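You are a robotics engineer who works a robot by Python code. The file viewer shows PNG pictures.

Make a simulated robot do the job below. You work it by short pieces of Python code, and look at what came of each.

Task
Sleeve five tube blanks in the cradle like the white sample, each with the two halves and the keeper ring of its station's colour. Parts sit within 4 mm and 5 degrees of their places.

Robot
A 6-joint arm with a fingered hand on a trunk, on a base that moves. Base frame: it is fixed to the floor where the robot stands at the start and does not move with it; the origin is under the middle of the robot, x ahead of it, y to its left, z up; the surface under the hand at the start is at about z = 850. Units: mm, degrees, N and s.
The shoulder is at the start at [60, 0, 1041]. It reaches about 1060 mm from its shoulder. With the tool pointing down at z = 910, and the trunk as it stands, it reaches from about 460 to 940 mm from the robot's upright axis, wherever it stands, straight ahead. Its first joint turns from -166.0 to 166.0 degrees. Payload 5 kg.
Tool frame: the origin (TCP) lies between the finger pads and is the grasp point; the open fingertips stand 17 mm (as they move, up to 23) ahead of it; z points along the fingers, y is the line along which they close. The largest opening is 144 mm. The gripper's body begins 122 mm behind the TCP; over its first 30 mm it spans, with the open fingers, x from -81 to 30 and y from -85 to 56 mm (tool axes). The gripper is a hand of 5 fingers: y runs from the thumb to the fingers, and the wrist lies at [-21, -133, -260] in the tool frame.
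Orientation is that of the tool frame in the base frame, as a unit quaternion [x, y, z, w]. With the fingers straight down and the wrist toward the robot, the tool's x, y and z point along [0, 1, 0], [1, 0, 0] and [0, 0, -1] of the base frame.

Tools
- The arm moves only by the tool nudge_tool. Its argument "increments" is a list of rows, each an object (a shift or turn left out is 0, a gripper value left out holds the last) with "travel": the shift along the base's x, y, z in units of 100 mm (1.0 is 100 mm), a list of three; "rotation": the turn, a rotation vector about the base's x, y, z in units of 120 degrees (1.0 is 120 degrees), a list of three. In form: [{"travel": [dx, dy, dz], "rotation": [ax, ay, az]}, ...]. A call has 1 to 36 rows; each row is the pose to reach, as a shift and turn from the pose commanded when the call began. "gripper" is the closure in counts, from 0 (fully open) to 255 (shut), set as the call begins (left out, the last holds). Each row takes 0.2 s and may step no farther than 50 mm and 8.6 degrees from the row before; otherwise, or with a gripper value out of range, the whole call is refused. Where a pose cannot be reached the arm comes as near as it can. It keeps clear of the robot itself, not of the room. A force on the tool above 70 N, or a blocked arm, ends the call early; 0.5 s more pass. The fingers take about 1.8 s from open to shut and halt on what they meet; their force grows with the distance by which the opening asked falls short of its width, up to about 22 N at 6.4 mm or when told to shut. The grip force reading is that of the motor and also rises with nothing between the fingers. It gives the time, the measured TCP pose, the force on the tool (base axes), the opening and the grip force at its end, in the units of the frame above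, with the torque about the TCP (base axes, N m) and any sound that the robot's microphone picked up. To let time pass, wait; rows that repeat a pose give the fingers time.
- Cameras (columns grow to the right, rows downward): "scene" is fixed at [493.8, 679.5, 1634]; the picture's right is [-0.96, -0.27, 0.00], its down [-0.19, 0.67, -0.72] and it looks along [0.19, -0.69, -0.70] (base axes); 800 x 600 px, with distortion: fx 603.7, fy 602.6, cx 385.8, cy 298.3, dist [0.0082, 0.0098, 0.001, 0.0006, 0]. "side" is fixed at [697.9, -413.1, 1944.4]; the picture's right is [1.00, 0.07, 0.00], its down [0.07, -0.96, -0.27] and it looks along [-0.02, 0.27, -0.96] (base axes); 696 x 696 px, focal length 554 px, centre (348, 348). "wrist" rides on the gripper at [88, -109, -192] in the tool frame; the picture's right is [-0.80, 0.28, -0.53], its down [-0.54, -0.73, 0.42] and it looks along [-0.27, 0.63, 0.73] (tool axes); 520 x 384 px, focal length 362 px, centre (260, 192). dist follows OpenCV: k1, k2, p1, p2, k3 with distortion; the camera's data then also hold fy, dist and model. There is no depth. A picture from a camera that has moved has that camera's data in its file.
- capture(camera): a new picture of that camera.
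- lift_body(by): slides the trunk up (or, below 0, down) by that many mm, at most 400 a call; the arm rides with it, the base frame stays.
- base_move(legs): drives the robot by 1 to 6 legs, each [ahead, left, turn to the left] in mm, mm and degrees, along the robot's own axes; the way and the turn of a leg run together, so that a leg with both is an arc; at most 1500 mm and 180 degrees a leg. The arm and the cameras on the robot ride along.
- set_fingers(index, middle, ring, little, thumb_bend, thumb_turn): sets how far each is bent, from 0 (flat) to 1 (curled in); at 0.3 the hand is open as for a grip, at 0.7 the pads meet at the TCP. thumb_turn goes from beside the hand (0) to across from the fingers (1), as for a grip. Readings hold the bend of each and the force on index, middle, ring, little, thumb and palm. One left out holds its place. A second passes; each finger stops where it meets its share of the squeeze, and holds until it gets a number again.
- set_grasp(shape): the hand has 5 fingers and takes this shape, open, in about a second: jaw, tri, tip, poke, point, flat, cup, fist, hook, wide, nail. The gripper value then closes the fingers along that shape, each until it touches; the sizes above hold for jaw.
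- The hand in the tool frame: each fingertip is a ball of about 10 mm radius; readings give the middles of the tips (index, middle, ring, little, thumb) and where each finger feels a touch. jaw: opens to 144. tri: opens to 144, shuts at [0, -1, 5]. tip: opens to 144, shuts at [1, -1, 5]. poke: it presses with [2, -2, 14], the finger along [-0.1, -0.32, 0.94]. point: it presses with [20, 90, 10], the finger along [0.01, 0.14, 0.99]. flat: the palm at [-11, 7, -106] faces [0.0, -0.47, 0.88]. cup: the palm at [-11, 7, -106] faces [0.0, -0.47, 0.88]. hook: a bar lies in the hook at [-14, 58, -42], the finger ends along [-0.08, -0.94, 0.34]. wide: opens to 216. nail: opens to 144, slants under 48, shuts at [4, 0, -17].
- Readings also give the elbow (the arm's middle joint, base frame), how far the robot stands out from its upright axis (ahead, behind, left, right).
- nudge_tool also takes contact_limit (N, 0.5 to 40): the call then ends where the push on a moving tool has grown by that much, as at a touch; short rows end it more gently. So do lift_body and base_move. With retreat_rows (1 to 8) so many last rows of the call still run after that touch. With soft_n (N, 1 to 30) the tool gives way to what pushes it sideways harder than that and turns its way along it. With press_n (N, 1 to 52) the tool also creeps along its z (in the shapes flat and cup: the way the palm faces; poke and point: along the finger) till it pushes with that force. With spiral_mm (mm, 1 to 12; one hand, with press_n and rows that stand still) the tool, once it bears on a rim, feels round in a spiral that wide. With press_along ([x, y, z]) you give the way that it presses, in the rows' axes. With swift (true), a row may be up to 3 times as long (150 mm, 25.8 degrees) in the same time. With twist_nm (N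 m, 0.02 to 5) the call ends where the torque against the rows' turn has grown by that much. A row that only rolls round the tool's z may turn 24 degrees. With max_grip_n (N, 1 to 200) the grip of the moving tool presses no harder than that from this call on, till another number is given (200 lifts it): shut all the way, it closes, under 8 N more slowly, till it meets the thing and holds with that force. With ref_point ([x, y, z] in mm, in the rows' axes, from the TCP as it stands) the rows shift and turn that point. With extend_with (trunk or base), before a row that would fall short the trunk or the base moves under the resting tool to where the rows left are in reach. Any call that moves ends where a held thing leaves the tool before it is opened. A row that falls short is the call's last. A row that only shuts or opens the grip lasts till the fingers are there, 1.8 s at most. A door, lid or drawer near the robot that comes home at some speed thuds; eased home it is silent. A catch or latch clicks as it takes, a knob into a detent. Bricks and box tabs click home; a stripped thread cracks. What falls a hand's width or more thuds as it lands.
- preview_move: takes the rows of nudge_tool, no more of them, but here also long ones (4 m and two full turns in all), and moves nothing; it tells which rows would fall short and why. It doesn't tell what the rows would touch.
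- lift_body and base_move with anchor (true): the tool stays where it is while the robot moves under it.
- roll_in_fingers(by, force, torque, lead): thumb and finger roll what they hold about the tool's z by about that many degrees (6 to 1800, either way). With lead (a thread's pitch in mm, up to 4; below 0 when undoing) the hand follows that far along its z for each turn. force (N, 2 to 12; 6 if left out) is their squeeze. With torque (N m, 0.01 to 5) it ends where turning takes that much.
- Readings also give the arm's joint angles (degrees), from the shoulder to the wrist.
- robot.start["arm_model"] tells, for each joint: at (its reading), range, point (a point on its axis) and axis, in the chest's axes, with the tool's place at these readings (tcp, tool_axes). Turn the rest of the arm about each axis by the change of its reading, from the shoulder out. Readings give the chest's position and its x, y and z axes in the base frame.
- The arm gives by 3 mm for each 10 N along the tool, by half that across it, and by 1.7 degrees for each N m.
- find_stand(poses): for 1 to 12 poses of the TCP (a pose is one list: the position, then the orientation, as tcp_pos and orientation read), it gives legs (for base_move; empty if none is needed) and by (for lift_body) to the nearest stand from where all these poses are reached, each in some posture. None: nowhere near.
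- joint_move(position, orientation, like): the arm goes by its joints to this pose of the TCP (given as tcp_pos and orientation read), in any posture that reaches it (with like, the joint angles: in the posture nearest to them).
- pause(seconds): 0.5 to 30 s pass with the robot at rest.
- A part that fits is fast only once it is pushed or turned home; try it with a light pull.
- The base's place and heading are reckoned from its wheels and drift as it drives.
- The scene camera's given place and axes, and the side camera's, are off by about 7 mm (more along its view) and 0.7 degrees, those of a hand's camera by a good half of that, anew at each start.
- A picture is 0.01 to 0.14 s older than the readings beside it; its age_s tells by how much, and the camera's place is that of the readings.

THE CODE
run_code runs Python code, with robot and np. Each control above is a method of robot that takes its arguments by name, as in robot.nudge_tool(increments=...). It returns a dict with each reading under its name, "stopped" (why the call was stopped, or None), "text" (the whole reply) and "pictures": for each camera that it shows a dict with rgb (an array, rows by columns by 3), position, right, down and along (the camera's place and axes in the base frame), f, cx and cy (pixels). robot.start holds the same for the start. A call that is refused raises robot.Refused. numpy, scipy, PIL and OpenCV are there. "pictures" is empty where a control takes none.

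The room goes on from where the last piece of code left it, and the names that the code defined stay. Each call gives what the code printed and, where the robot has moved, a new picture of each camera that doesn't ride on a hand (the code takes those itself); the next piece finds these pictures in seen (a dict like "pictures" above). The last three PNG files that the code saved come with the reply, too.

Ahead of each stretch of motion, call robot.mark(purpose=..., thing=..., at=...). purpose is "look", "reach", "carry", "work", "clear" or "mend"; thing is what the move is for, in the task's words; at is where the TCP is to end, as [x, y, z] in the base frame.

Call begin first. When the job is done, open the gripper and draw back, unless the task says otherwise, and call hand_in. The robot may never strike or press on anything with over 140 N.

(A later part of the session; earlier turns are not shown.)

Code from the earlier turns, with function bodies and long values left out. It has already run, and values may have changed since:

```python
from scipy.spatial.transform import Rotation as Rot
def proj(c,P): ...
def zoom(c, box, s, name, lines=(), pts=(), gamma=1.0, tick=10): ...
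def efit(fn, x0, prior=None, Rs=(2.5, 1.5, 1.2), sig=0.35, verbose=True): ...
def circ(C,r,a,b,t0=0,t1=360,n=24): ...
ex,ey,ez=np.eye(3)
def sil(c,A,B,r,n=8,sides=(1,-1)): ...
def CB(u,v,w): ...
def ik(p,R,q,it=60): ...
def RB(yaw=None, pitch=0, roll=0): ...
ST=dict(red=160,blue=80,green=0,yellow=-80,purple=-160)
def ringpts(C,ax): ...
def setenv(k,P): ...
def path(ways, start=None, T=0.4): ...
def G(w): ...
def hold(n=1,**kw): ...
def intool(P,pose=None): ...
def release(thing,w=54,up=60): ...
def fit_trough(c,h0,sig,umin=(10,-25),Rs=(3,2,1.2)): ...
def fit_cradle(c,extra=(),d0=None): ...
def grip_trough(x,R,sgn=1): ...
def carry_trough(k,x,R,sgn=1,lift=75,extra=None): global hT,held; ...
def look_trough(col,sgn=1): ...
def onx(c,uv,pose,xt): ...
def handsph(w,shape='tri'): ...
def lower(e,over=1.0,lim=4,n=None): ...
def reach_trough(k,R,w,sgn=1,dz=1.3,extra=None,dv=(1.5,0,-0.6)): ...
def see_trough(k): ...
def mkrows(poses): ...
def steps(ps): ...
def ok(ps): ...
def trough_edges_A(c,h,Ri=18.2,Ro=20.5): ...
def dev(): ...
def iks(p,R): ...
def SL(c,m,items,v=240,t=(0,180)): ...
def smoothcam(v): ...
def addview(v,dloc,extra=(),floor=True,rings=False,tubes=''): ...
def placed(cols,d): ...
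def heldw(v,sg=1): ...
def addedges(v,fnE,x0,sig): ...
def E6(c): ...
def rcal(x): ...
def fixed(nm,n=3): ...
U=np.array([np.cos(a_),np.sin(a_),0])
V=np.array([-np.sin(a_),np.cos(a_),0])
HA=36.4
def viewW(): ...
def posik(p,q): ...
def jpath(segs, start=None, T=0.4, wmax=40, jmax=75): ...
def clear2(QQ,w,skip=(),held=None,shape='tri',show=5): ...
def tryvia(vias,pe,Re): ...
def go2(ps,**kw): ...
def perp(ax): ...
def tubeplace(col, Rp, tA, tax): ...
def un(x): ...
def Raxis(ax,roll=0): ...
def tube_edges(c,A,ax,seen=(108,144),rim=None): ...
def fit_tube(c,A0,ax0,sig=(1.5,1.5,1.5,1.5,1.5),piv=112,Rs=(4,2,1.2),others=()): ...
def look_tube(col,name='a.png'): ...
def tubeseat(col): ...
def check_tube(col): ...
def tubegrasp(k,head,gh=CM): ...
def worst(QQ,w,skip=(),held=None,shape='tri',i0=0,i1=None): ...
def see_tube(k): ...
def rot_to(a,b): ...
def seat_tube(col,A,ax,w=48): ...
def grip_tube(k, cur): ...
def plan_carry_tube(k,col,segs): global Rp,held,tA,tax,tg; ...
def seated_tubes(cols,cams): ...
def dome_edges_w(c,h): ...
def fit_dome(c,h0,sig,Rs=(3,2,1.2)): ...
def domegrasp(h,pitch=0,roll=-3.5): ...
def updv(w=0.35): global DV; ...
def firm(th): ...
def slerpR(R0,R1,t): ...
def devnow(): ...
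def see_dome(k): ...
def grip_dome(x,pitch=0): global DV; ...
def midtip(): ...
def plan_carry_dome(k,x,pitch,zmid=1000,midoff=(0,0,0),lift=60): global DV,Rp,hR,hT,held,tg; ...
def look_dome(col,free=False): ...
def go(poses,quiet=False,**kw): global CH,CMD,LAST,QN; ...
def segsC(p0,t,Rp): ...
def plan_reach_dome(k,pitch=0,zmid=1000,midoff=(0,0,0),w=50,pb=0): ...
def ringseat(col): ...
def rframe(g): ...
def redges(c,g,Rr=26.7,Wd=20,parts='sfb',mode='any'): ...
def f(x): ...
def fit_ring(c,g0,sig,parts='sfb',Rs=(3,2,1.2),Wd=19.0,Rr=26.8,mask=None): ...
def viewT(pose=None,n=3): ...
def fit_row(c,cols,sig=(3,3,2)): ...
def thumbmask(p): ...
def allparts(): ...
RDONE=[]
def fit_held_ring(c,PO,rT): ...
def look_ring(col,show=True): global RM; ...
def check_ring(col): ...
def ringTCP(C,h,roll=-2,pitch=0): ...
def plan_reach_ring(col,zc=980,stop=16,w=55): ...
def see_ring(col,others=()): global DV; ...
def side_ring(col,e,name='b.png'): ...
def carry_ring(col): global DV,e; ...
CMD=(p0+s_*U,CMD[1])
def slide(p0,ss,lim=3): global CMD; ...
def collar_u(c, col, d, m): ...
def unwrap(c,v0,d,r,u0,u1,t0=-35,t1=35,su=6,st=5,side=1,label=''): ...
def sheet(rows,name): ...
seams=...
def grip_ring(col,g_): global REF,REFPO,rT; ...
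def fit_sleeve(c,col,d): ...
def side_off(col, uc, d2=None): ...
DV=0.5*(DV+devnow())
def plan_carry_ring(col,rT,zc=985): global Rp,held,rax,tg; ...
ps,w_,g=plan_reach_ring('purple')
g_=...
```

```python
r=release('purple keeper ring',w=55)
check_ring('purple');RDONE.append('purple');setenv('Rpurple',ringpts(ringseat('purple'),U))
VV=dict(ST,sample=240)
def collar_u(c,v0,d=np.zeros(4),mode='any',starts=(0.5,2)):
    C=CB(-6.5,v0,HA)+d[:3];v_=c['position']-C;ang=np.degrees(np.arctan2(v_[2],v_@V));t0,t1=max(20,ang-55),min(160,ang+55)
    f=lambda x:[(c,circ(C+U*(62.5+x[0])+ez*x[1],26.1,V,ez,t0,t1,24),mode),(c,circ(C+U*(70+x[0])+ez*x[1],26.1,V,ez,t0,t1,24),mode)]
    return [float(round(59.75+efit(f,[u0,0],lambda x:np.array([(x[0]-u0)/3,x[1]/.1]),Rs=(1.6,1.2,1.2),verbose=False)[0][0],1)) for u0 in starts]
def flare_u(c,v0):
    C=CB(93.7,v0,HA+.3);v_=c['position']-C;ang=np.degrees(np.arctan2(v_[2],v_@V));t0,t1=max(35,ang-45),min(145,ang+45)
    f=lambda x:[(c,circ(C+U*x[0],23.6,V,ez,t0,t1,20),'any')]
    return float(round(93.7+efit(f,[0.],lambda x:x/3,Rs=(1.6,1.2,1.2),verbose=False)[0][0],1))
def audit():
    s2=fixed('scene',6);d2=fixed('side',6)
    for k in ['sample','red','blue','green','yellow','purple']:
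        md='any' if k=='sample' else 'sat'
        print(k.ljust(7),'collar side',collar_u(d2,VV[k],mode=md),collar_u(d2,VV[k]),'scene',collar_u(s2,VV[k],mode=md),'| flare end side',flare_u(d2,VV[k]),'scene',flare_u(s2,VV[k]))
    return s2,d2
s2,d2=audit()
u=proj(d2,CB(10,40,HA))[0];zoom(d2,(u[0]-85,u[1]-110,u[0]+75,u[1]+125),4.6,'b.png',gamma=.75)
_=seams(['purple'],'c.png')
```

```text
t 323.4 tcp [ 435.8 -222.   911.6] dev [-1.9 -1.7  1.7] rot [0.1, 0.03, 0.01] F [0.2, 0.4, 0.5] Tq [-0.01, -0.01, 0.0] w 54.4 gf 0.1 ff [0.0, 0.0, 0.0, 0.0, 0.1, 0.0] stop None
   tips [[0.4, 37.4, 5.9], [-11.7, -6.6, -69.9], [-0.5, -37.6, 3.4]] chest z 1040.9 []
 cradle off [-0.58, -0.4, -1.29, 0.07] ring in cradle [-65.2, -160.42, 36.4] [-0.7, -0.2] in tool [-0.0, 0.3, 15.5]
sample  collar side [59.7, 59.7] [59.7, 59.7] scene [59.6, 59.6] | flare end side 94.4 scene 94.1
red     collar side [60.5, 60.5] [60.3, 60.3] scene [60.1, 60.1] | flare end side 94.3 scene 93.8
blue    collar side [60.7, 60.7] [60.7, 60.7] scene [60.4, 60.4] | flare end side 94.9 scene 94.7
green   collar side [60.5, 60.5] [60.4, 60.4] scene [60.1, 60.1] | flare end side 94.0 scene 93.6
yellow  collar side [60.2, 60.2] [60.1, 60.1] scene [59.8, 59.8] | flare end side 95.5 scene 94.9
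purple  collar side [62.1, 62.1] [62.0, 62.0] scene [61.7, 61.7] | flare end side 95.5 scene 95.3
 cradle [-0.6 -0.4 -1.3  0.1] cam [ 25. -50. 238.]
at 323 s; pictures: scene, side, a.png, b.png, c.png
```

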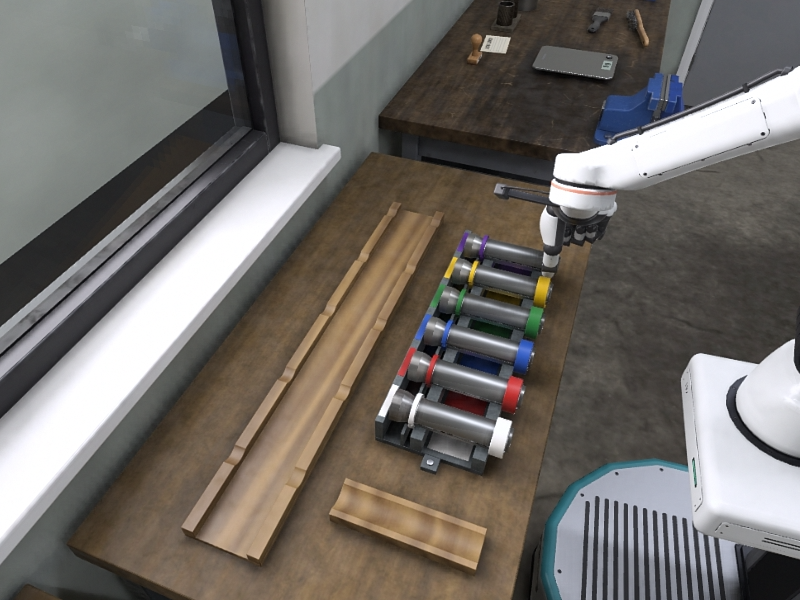

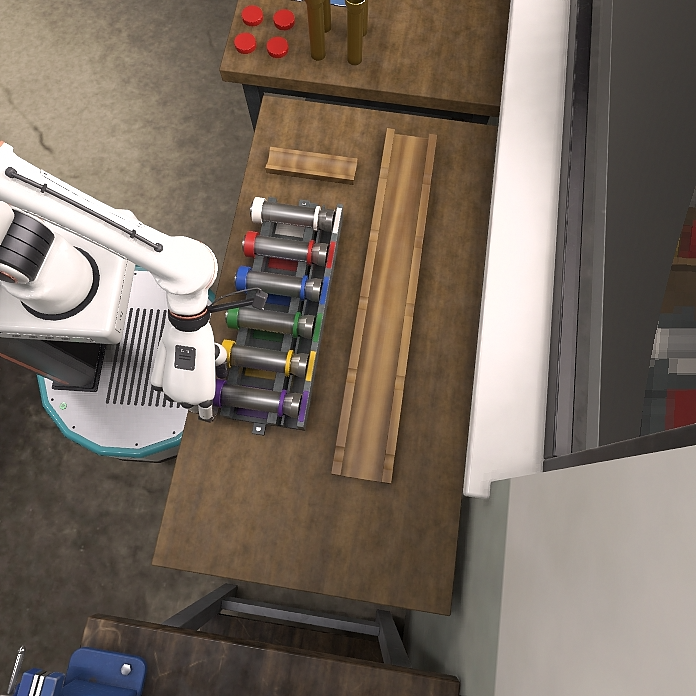

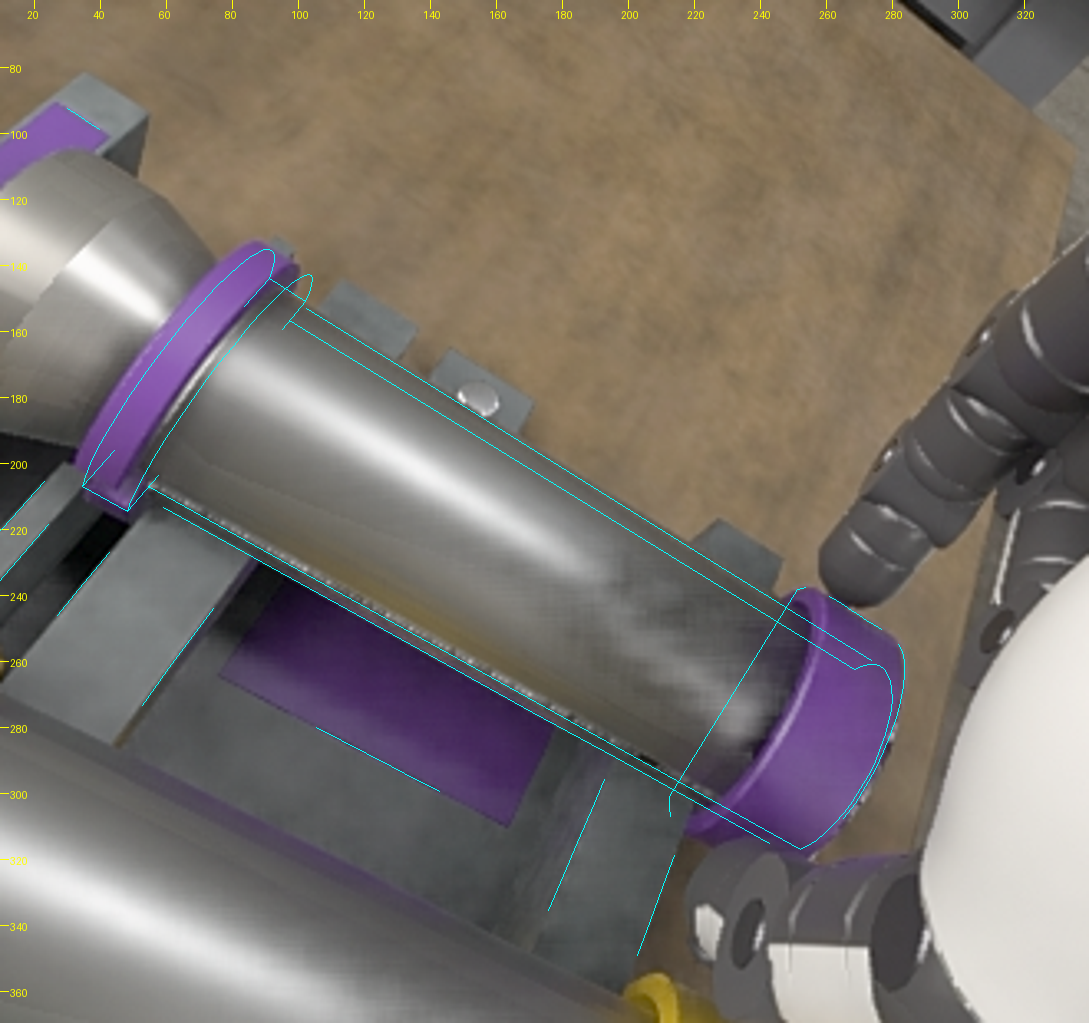

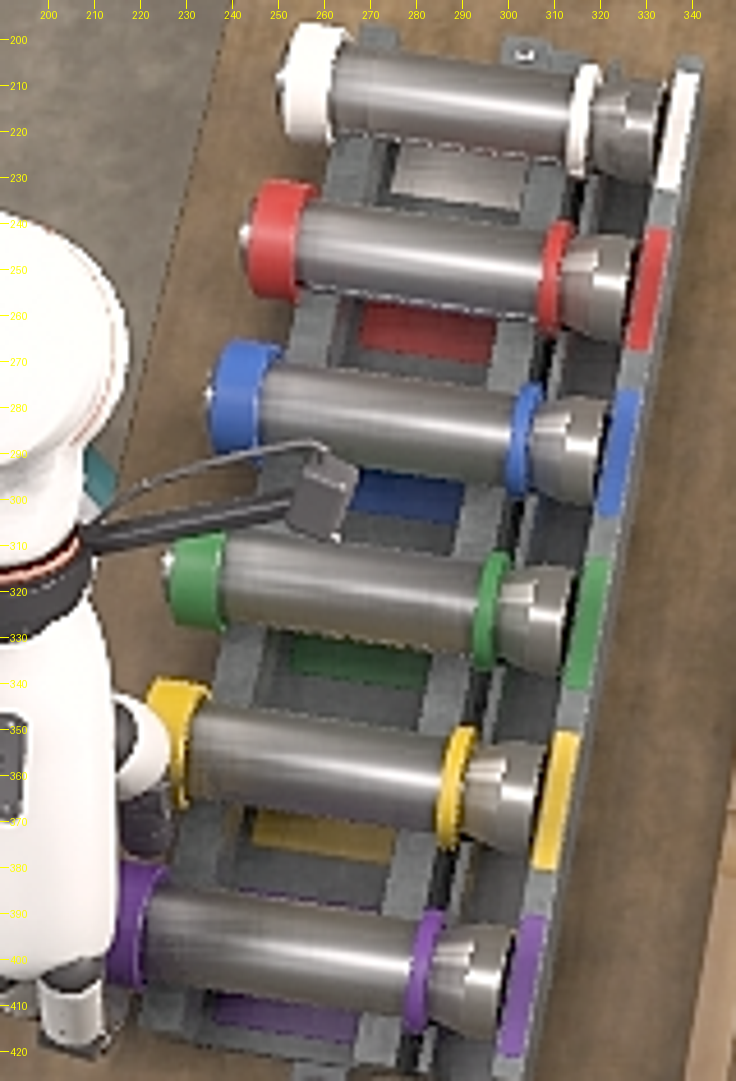

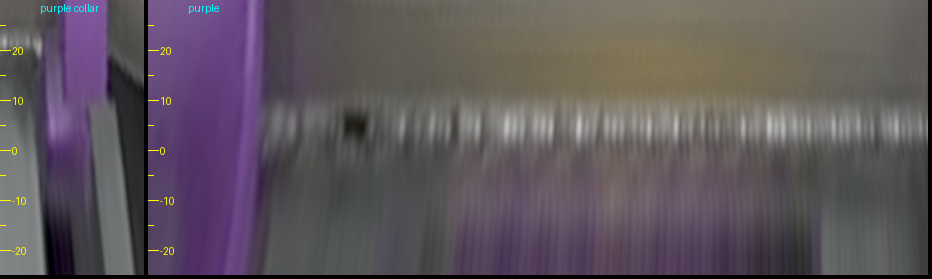

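```python
AXH=HA+0.5
def pinchTCP(col,roll,h,u=-6):
    R=RB(roll=roll);return CB(u,ST[col],AXH)-R@[0,-1.1,4.75+h],R
def cl(col,roll,h,w,dz=0):
    g,R=pinchTCP(col,roll,h);q=ik(g+[0,0,dz],R,[-25,15,110,-63,92,105])[0];print(col,roll,h,w,dz,end='');clear2(np.array([q,q]),w,shape='tip',show=4,skip=('T'+col,'tube_'+col))
cl('blue',1.4,10.3,46);cl('blue',1.4,10.3,55,16);cl('blue',-7.1,10.3,46)
cl('red',-8.8,2,46);cl('red',-8.8,2,46,8);cl('red',-1.8,2,36);cl('red',-1.8,2,45)
DV=np.array([-2.1,-1.8,2.1])
g,R=pinchTCP('blue',1.4,10.3);gc=g-DV;p0=CMD[0]
ps,QQ=jpath([('L',p0+[0,0,26],None,90),('L',p0+[3,10,52],None,180),('L',gc+[-5,-18,52],R,220),('L',gc+[0,0,34],R,130),('L',gc+[0,0,16],R,80)],wmax=40,jmax=90)
clear2(QQ,55,shape='tip',show=7);w_=worst(QQ,55,shape='tip',i0=3,i1=-2);print(w_);ok(ps)
```

```text
blue 1.4 10.3 46 0 rows 2 q min [-17.  12. 113. -60.  88. 102.] max [-17.  12. 113. -60.  88. 102.] | near: [('Dblue', (4.2, 0.0, [1.0, 32.0, 6.0])), ('Dgreen', (6.1, 1.0, [2.0, 50.0, -8.0])), ('tube_green', (9.1, 1.0, [2.0, 50.0, -8.0])), ('Tgreen', (13.1, 1.0, [2.0, 45.0, -5.0]))]
blue 1.4 10.3 55 16 rows 2 q min [-17.  10. 112. -60.  90. 100.] max [-17.  10. 112. -60.  90. 100.] | near: [('Dblue', (15.0, 0.0, [1.0, 37.0, 6.0])), ('Dgreen', (15.7, 0.0, [2.0, 49.0, -5.0])), ('tube_green', (18.7, 1.0, [2.0, 49.0, -5.0])), ('Dred', (20.7, 0.0, [0.0, -39.0, 4.0]))]
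blue -7.1 10.3 46 0 rows 2 q min [-22.  16. 111. -68.  95. 105.] max [-22.  16. 111. -68.  95. 105.] | near: [('Dblue', (4.3, 1.0, [0.0, -34.0, 4.0])), ('Dred', (10.5, 1.0, [0.0, -43.0, -13.0])), ('tube_red', (13.5, 0.0, [0.0, -43.0, -13.0])), ('Dgreen', (13.8, 1.0, [2.0, 50.0, -8.0]))]
red -8.8 2 46 0 rows 2 q min [-30.  23. 103. -68. 104. 106.] max [-30.  23. 103. -68. 104. 106.] | near: [('Dred', (2.5, 1.0, [0.0, -34.0, 4.0])), ('sample', (5.3, 0.0, [0.0, -46.0, -19.0])), ('Dblue', (9.1, 0.0, [2.0, 50.0, -8.0])), ('tube_blue', (12.2, 0.0, [2.0, 50.0, -8.0]))]
red -8.8 2 46 8 rows 2 q min [-30.  22. 103. -69. 105. 105.] max [-30.  22. 103. -69. 105. 105.] | near: [('Dred', (2.9, 0.0, [0.0, -34.0, 4.0])), ('sample', (9.9, 0.0, [0.0, -46.0, -19.0])), ('Dblue', (14.3, 1.0, [2.0, 50.0, -8.0])), ('tube_blue', (17.3, 1.0, [2.0, 50.0, -8.0]))]
red -1.8 2 36 0 rows 2 q min [-27.  19. 106. -62.  96. 106.] max [-27.  19. 106. -62.  96. 106.] | near: [('Dred', (-2.3, 1.0, [0.0, -29.0, 4.0])), ('Dblue', (8.2, 1.0, [2.0, 45.0, -8.0])), ('tube_blue', (11.3, 1.0, [2.0, 45.0, -8.0])), ('Tblue', (12.3, 1.0, [2.0, 45.0, -8.0]))]
red -1.8 2 45 0 rows 2 q min [-27.  19. 106. -62.  96. 106.] max [-27.  19. 106. -62.  96. 106.] | near: [('Dred', (2.1, 1.0, [0.0, -34.0, 4.0])), ('Dblue', (4.3, 0.0, [2.0, 49.0, -8.0])), ('tube_blue', (7.3, 1.0, [2.0, 49.0, -8.0])), ('Tblue', (9.5, 1.0, [2.0, 45.0, -5.0]))]
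 rows 12 q min [-17.  -4. 111. -66.  67.  88.] max [ 12.  11. 130. -60.  93. 100.] | near: [('Rpurple', (0.5, 0.0, [1.0, 37.0, 6.0])), ('Ryellow', (3.6, 0.0, [0.0, -44.0, -8.0])), ('Dpurple', (6.5, 0.0, [1.0, 37.0, 6.0])), ('Tpurple', (8.9, 0.0, [1.0, 37.0, 6.0])), ('tube_purple', (9.6, 0.0, [1.0, 37.0, 6.0])), ('cradle', (9.7, 0.0, [0.0, -39.0, 4.0])), ('Dyellow', (9.7, 0.0, [0.0, -44.0, -8.0]))]
21.3
  every row is in reach (np.float64(40.8), np.float64(0.58))
at 323 s; pictures: scene, side
```

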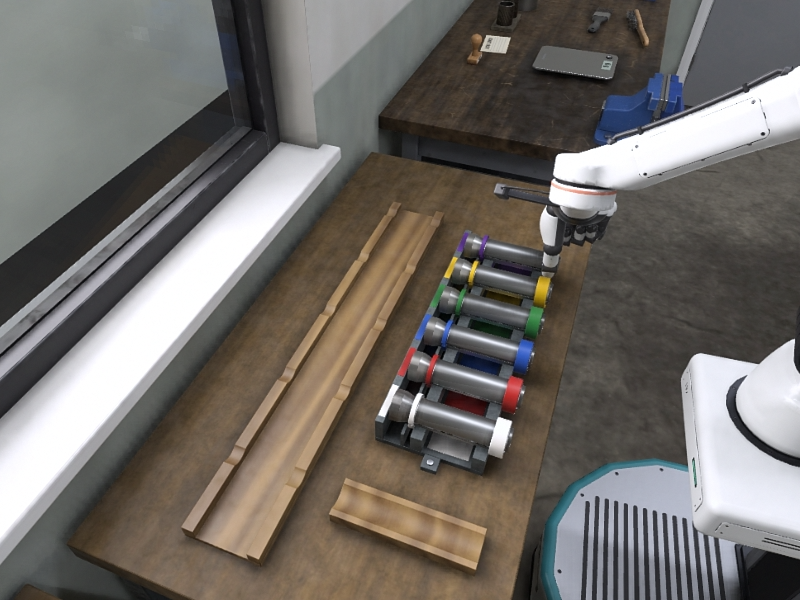

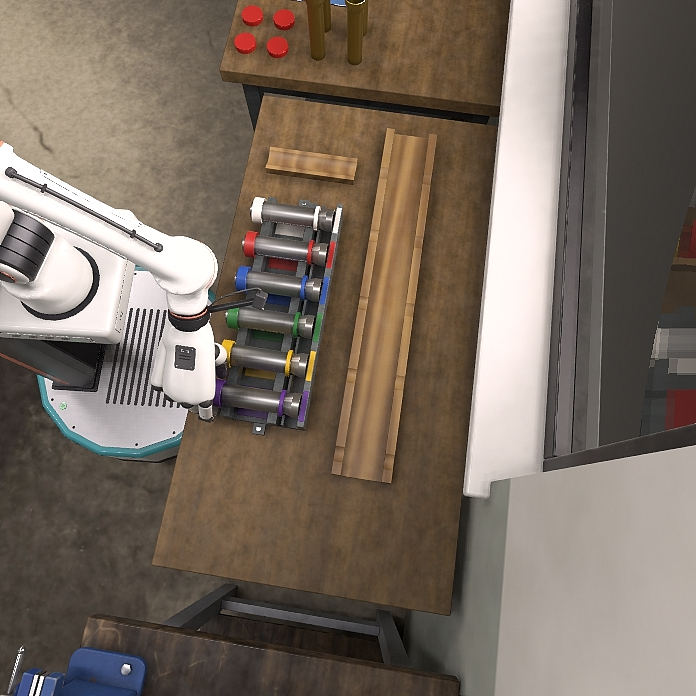

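```python
robot.mark(purpose='mend',thing='blue upper half',at=g.round(1).tolist())
r=go2(ps);DV=0.5*(DV+devnow())
def see_sleeve(col,ks,name='b.png'):
    c,PO=viewT(n=4);d,L=fit_cradle(c,allparts(),np.zeros(4))
    A0=CB(-6,ST[col],AXH)+d[:3];v_=c['position']-A0;v_-=U*(v_@U);ray=v_/np.linalg.norm(v_);n=np.cross(ray,U);n*=np.sign(n@V)
    f=lambda x:[(c,min(sil(c,A0+x[0]*n+U*8,A0+x[0]*n+U*58,21.13,30),key=lambda e:e[0]@V),'any')]
    x,_=efit(f,[0.],lambda x:x/2,Rs=(2.5,1.5,1.2),verbose=False);A=A0+x[0]*n
    print(' cradle',d.round(2).tolist(),'n',x.round(2),'axis in tool',intool(A,PO).round(2).tolist(),'dev',devnow().round(1))
    zoom(c,(60,60,380,384),3.3,'a.png',lines=L+[proj(c,e[1]) for e in f(x)],gamma=0.7,tick=20)
    sheet([[unwrap(c,VV[k],d,26.1,48,72,t0=-25,t1=30,label=k+' collar'),unwrap(c,VV[k],d,20.8,-75,55,t0=-25,t1=30,label=k)] for k in ks],name)
    return A,c,d
A,cB0,dB0=see_sleeve('blue',['blue','green','yellow'])
```

```text
t 326.9 tcp [516.6  10.2 929.4] dev [-2.5 -1.6  2.1] rot [-0.15, -0.16, -0.11] F [-0.1, -0.4, -0.2] Tq [0.02, -0.02, 0.0] w 55.2 gf 0.1 ff [0.0, 0.1, 0.0, 0.1, 0.0, 0.1] stop None
   tips [[-0.6, 38.1, 5.7], [-12.6, -5.4, -67.4], [-0.5, -37.6, 3.4]] chest z 1041.8 []
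 cradle [-0.31, 0.29, -0.54, 0.11] n [0.3] axis in tool [-0.45, -1.02, 31.95] dev [-1.8 -1.4  2.6]
at 327 s; pictures: scene, side, a.png, b.png
```

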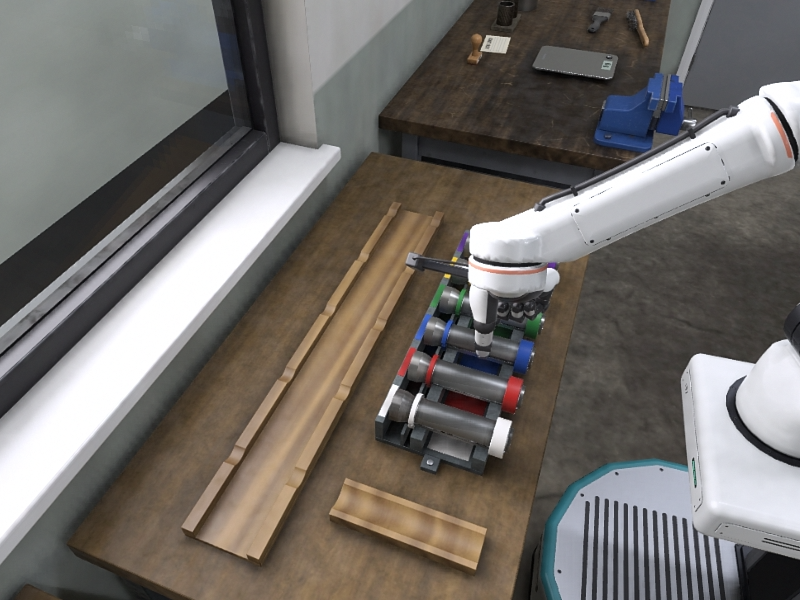

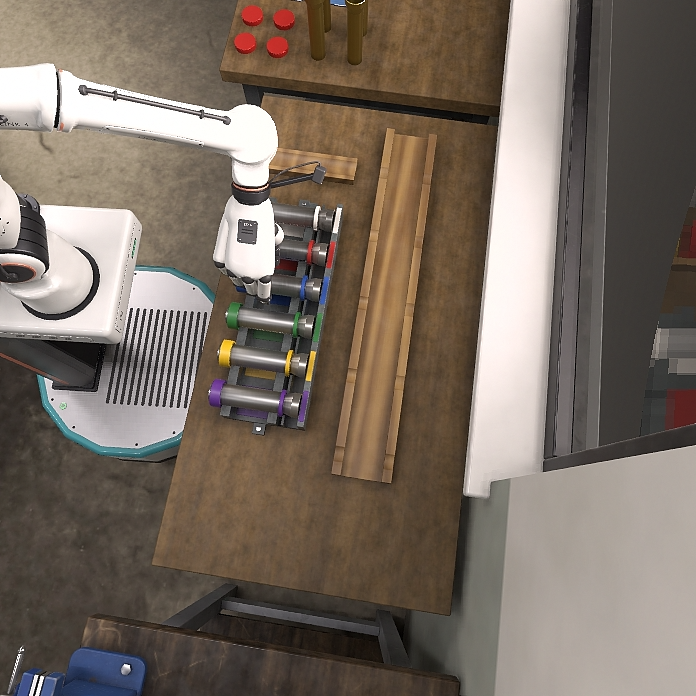

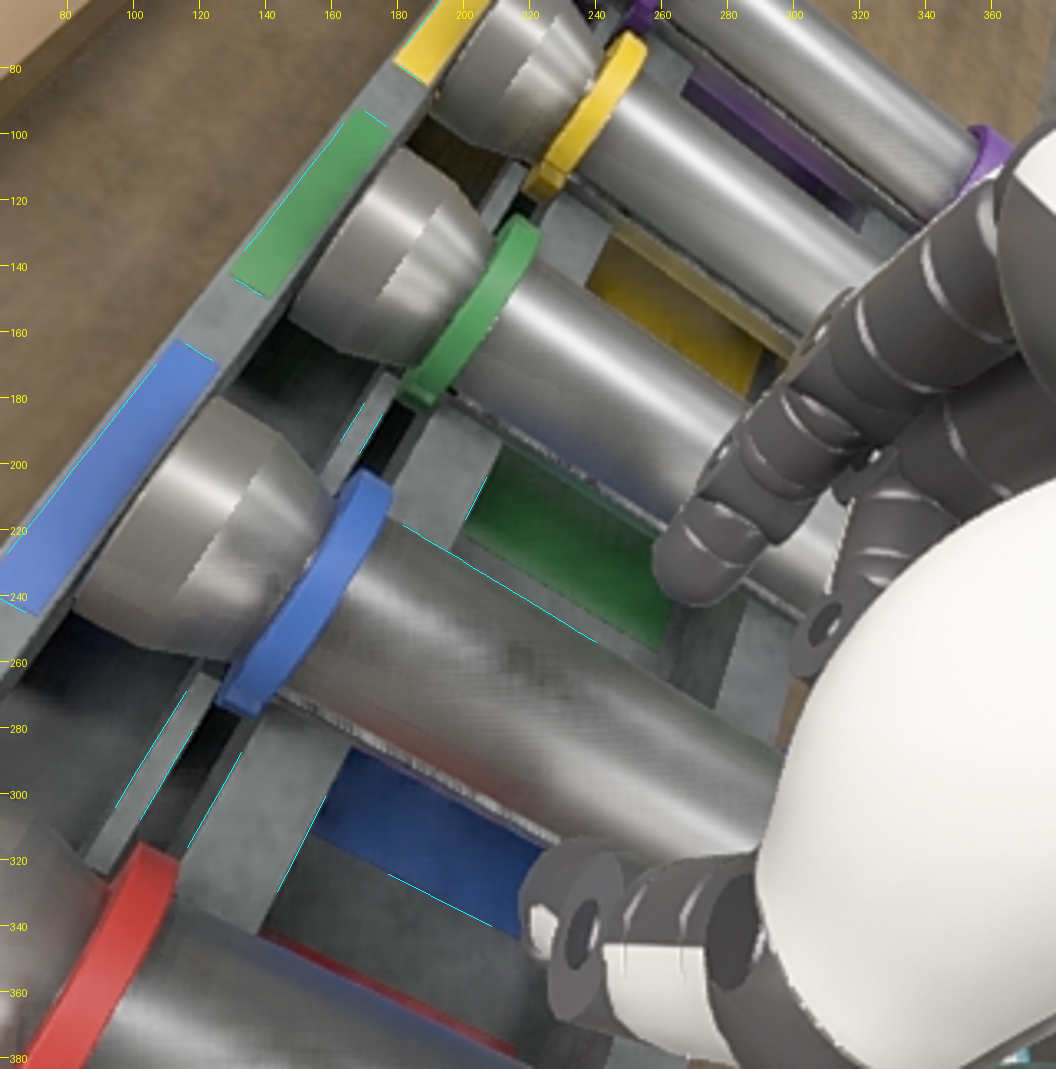

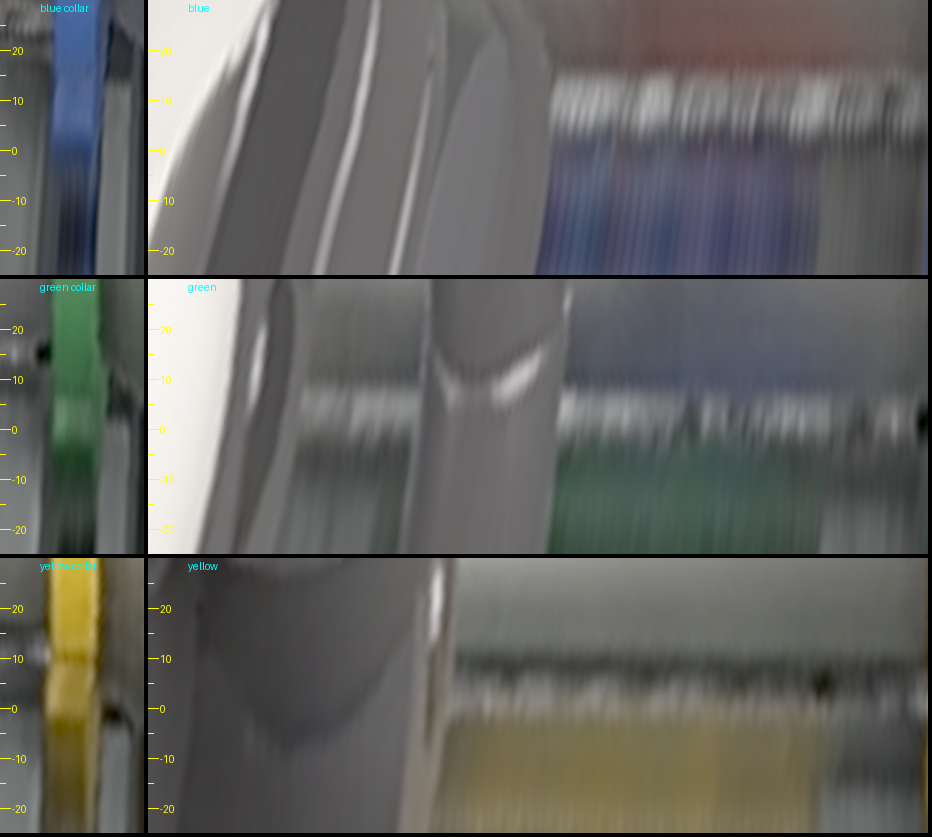

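```python
def turn(Ac,deg,n):
    p0,R0=CMD;out=[]
    for t in np.linspace(0,1,n+1)[1:]:
        Q=Rot.from_rotvec(np.radians(deg*t)*U).as_matrix();out.append((Ac+Q@(p0-Ac),Q@R0))
    return out
# sign check: a positive turn about +U lifts the +v side
print((Rot.from_rotvec(0.1*U).as_matrix()@V).round(2), np.degrees(Rot.from_matrix(RB(roll=5)@RB(roll=0).T).as_rotvec())@U)
p1=CMD[0]+CMD[1]@np.array([0,-0.25,16.3])
r=go(path([(p1,CMD[1],55)],T=0.2),gripper=G(46))
r=hold(3,gripper=255,max_grip_n=6.5)
cB1,PO=viewT(n=4)
zoom(cB1,(110,170,310,350),5.5,'a.png',gamma=0.65,tick=20)
```

```text
[0.1 1.  0.1] 4.999999999999999
 t 328.0 tcp [517.4  11.4 912.9] dev [-1.7 -1.   1.9] rot [-0.15, -0.16, -0.11] F [0.2, 0.0, 0.3] Tq [-0.03, 0.0, 0.03] w 43.6 gf 0.0 ff [0.0, 0.1, 0.1, 0.1, 0.0, 0.0] stop None
   tips [[0.3, 31.8, 6.2], [-12.6, -6.0, -68.0], [0.2, -33.0, 3.6]] chest z 1041.8 []
 t 329.7 tcp [517.3  11.2 913.2] dev [-1.8 -1.2  2.2] rot [-0.15, -0.16, -0.11] F [0.1, -0.9, 1.6] Tq [-0.05, -0.02, -0.01] w 32.7 gf 6.3 ff [6.0, 0.0, 0.1, 0.0, 5.3, 0.0] stop None
   tips [[0.3, 26.3, 6.6], [-12.6, -5.6, -81.4], [-0.3, -28.3, 4.0]] chest z 1041.8 ['touch: [[0.8, 18.4, 8.4], -, -, -, [0.2, -19.3, 7.9]]']
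at 330 s; pictures: scene, side, a.png
```

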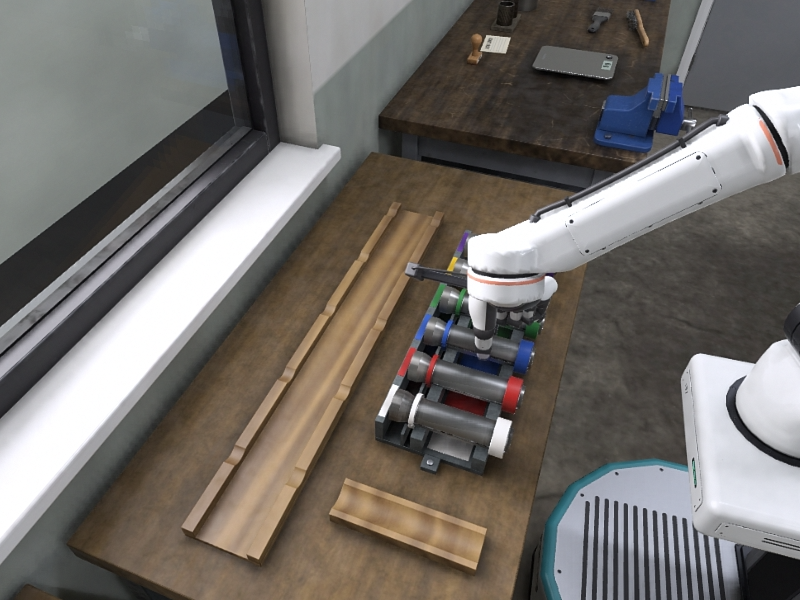

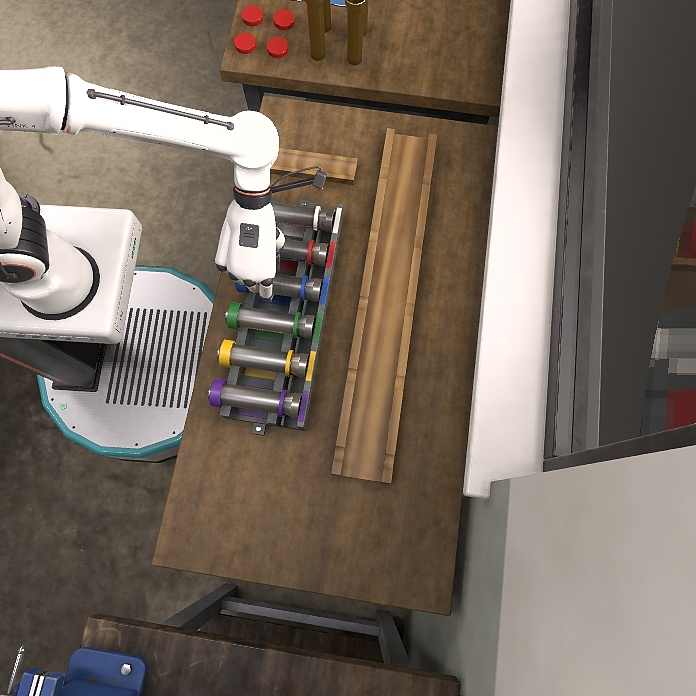

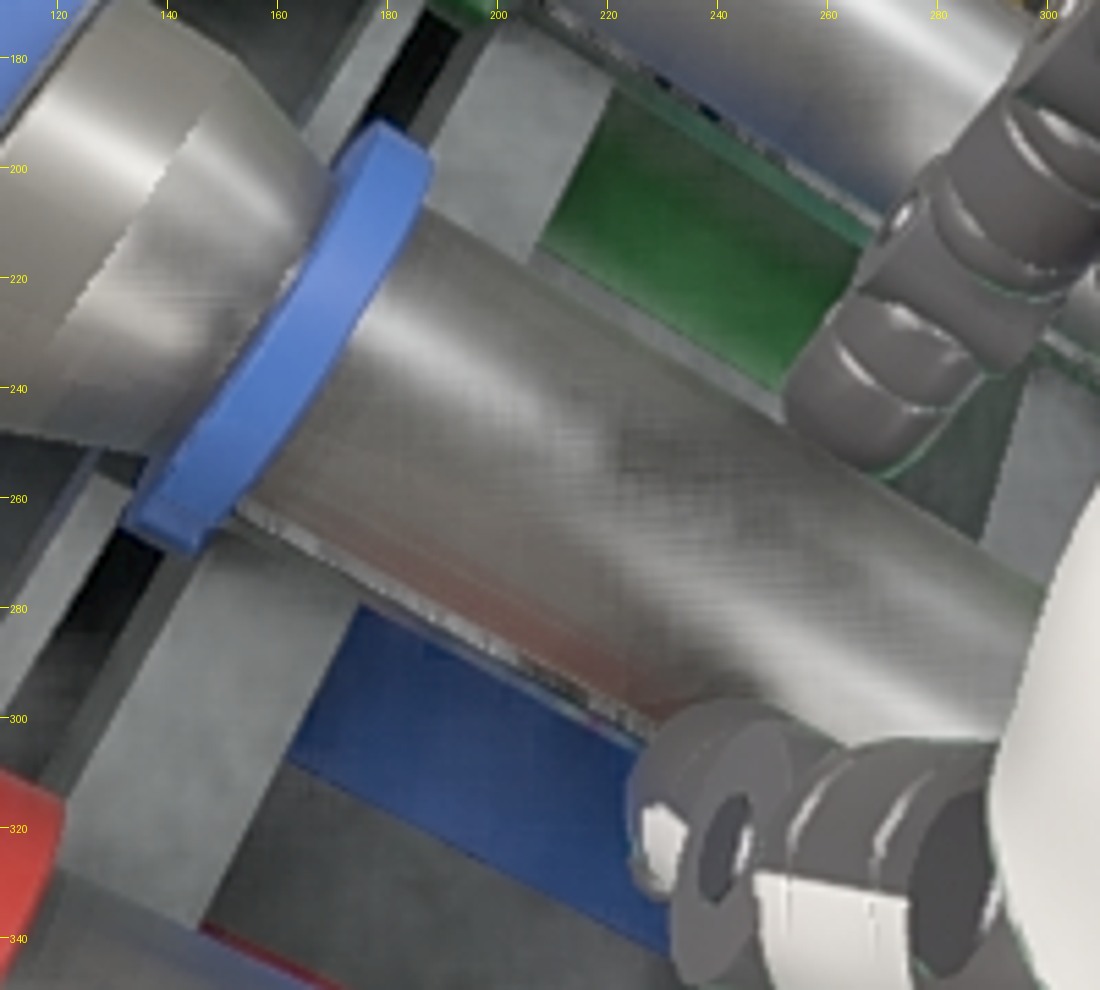

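```python
def seam_now(col,ks,name='b.png'):
    c,PO=viewT(n=4);d,L=fit_cradle(c,allparts(),np.zeros(4));print(' cradle',d.round(2).tolist())
    return c,d,[[unwrap(c,VV[k],d,26.1,48,72,t0=-25,t1=30,label=k+' collar'),unwrap(c,VV[k],d,20.8,-75,55,t0=-25,t1=30,label=k)] for k in ks]
_,_,r0=seam_now('blue',['blue'])
Ac=CMD[0]+CMD[1]@np.array([0,-1.1,15.05])
r=go(turn(Ac,-8.0,4))
cB2,d_,r1=seam_now('blue',['blue','green']);sheet(r0+r1,'b.png')
zoom(cB2,(110,170,310,350),5.5,'a.png',gamma=0.65,tick=20)
```

```text
cradle [-0.28, 0.12, -1.63, 0.12]
 t 331.0 tcp [516.   12.9 914.3] dev [-3.3 -1.6  3.2] rot [0.04, -0.32, -0.1] F [1.0, -0.4, 0.0] Tq [0.0, 0.02, 0.03] w 33.0 gf 4.9 ff [4.9, 0.0, 0.0, 0.0, 4.0, 0.1] stop None
   tips [[0.3, 26.3, 6.6], [-12.8, -2.9, -82.9], [-0.2, -26.5, 4.0]] chest z 1041.8 ['touch: [[0.7, 18.9, 8.4], -, -, -, [-0.5, -18.5, 7.9]]']
 cradle [0.14, -0.14, -1.97, 0.16]
at 331 s; pictures: scene, side, b.png, a.png
```

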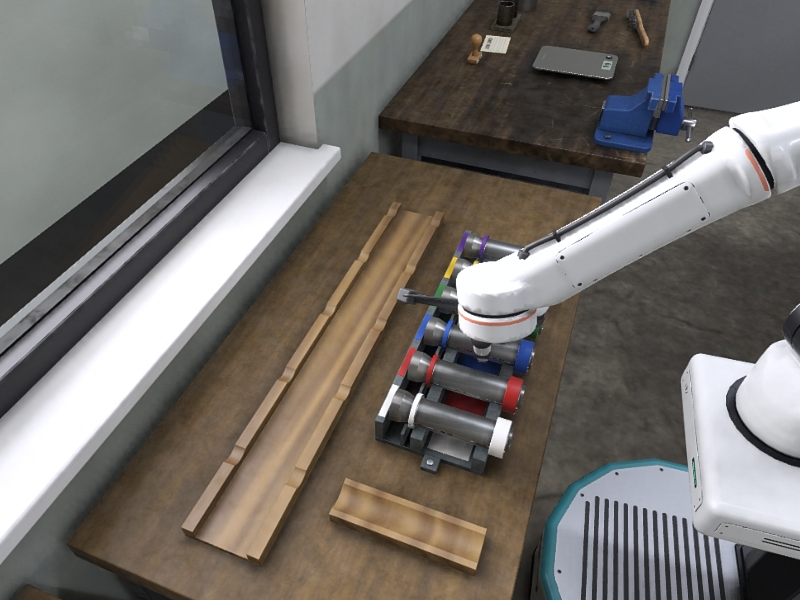

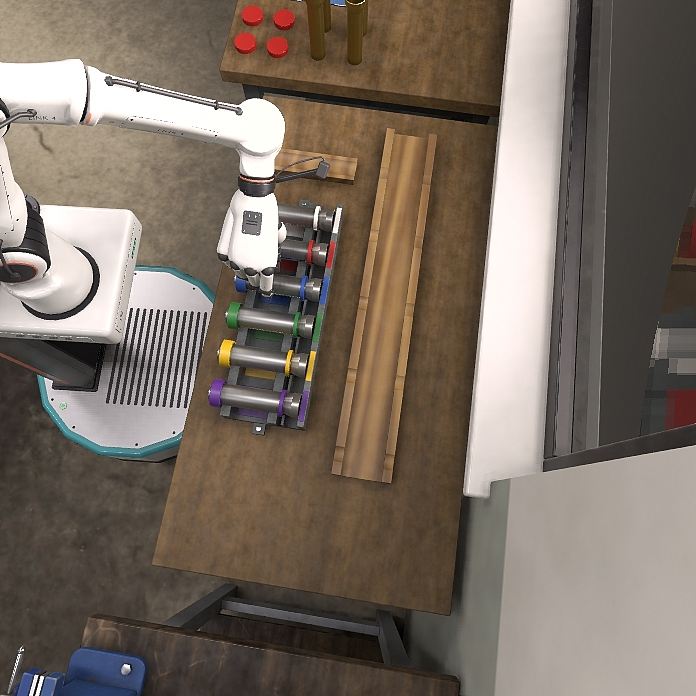

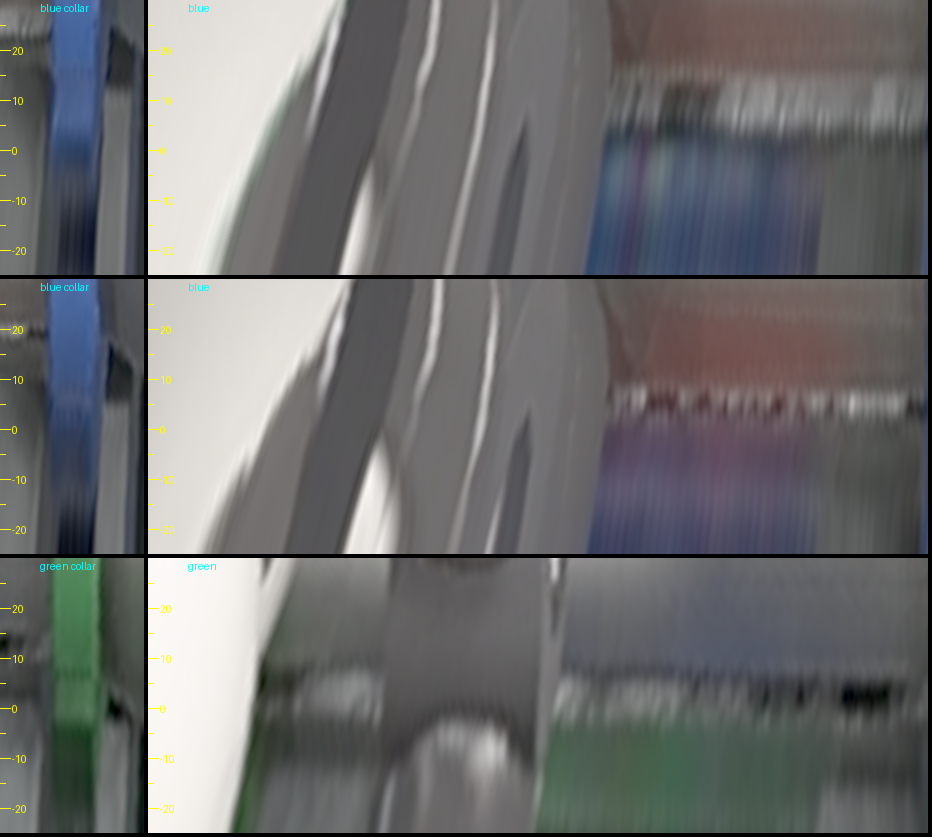

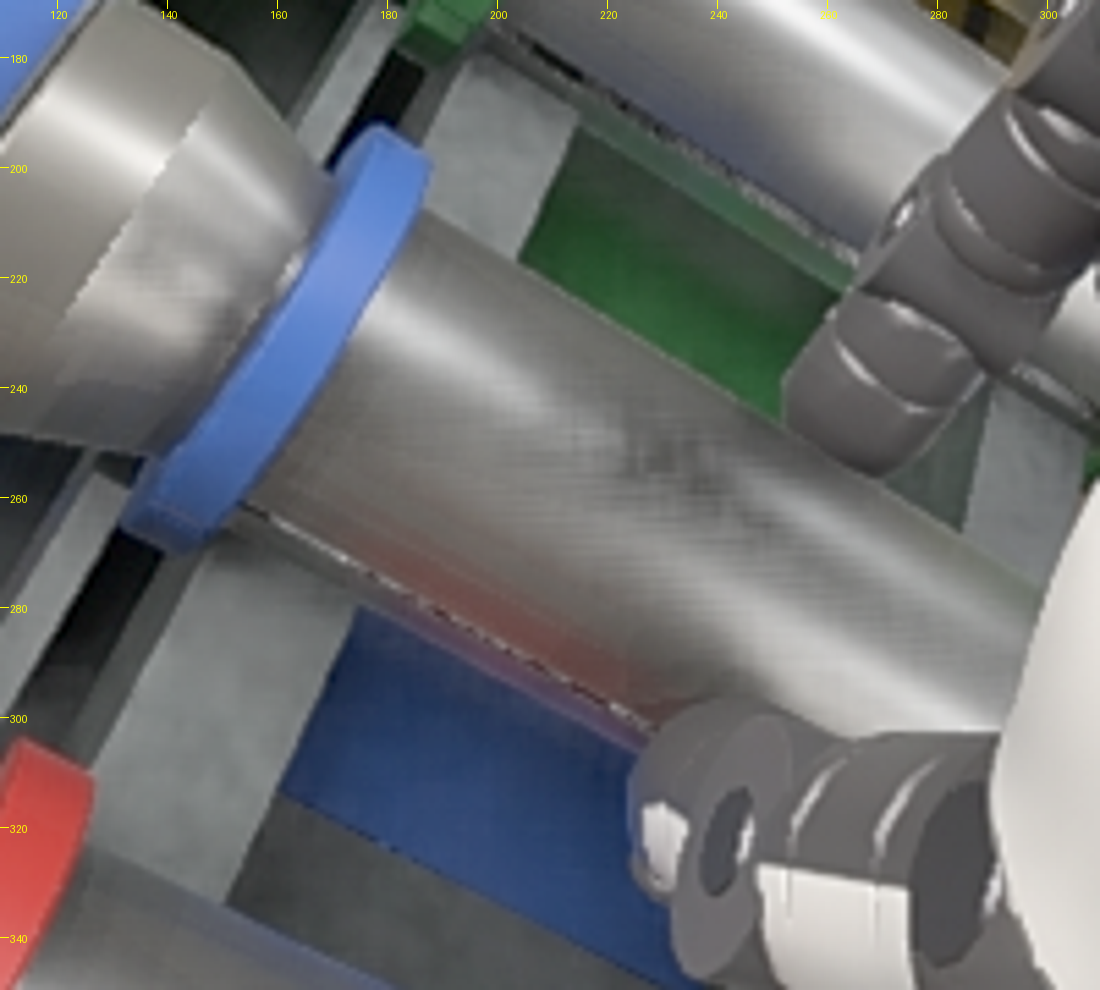

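```python
r=hold(gripper=G(47))
DV=np.array([-2.3,-1.6,3.0])
g,R=pinchTCP('red',-8.8,2);gc=g-DV;p0=CMD[0]
ps,QQ=jpath([('L',p0+[0,0,22],None,80),('L',p0+12*V+[0,0,42],None,150),('L',gc-12*V+[0,0,52],R,170),('L',gc+[0,0,36],R,110),('L',gc+[0,0,20],R,70)],wmax=40,jmax=90)
clear2(QQ,47,shape='tip',show=7);w_=worst(QQ,47,shape='tip',i0=2,i1=-2);print(w_)
if w_>6 and ok(ps):
    robot.mark(purpose='mend',thing='red halves',at=g.round(1).tolist())
    r=go2(ps);DV=0.5*(DV+devnow())
    A,cR0,dR0=see_sleeve('red',['red','blue','green'])
```

```text
t 332.5 tcp [517.2  13.3 912.7] dev [-2.1 -1.2  1.6] rot [0.16, -0.32, -0.1] F [-0.4, 0.2, -0.1] Tq [0.04, 0.02, -0.04] w 48.3 gf 0.1 ff [0.0, 0.0, 0.1, 0.0, 0.0, 0.1] stop None
   tips [[-0.3, 34.1, 6.3], [-11.7, -4.4, -67.5], [-0.4, -35.5, 3.8]] chest z 1041.8 []
 rows 8 q min [-30.  14. 102. -71.  95. 100.] max [-21.  22. 111. -67. 108. 105.] | near: [('Dblue', (3.1, 0.0, [1.0, 33.0, 6.0])), ('tube_blue', (6.2, 0.0, [1.0, 33.0, 6.0])), ('Dred', (7.9, 7.0, [0.0, -35.0, 4.0])), ('Tblue', (8.2, 0.0, [1.0, 33.0, 6.0])), ('tube_red', (10.8, 7.0, [0.0, -35.0, 4.0])), ('Tred', (11.0, 7.0, [0.0, -35.0, 4.0])), ('sample', (13.7, 7.0, [0.0, -43.0, -13.0]))]
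13.5
  every row is in reach (np.float64(26.8), np.float64(0.85))
 t 335.6 tcp [524.5  92.1 924.4] dev [-2.4 -0.5  2.2] rot [-0.04, 0.05, -0.01] F [-0.6, -0.1, -0.3] Tq [0.03, -0.03, 0.05] w 48.4 gf 0.0 ff [0.0, 0.0, 0.1, 0.1, 0.0, 0.1] stop None
   tips [[-0.3, 34.1, 6.3], [-12.4, -6.2, -66.4], [-0.4, -35.5, 3.8]] chest z 1041.8 []
 cradle [-0.46, 0.71, 0.46, 0.01] n [-0.3] axis in tool [-0.84, -4.03, 25.74] dev [-1.6 -0.7  2.6]
at 336 s; pictures: scene, side, a.png, b.png
```

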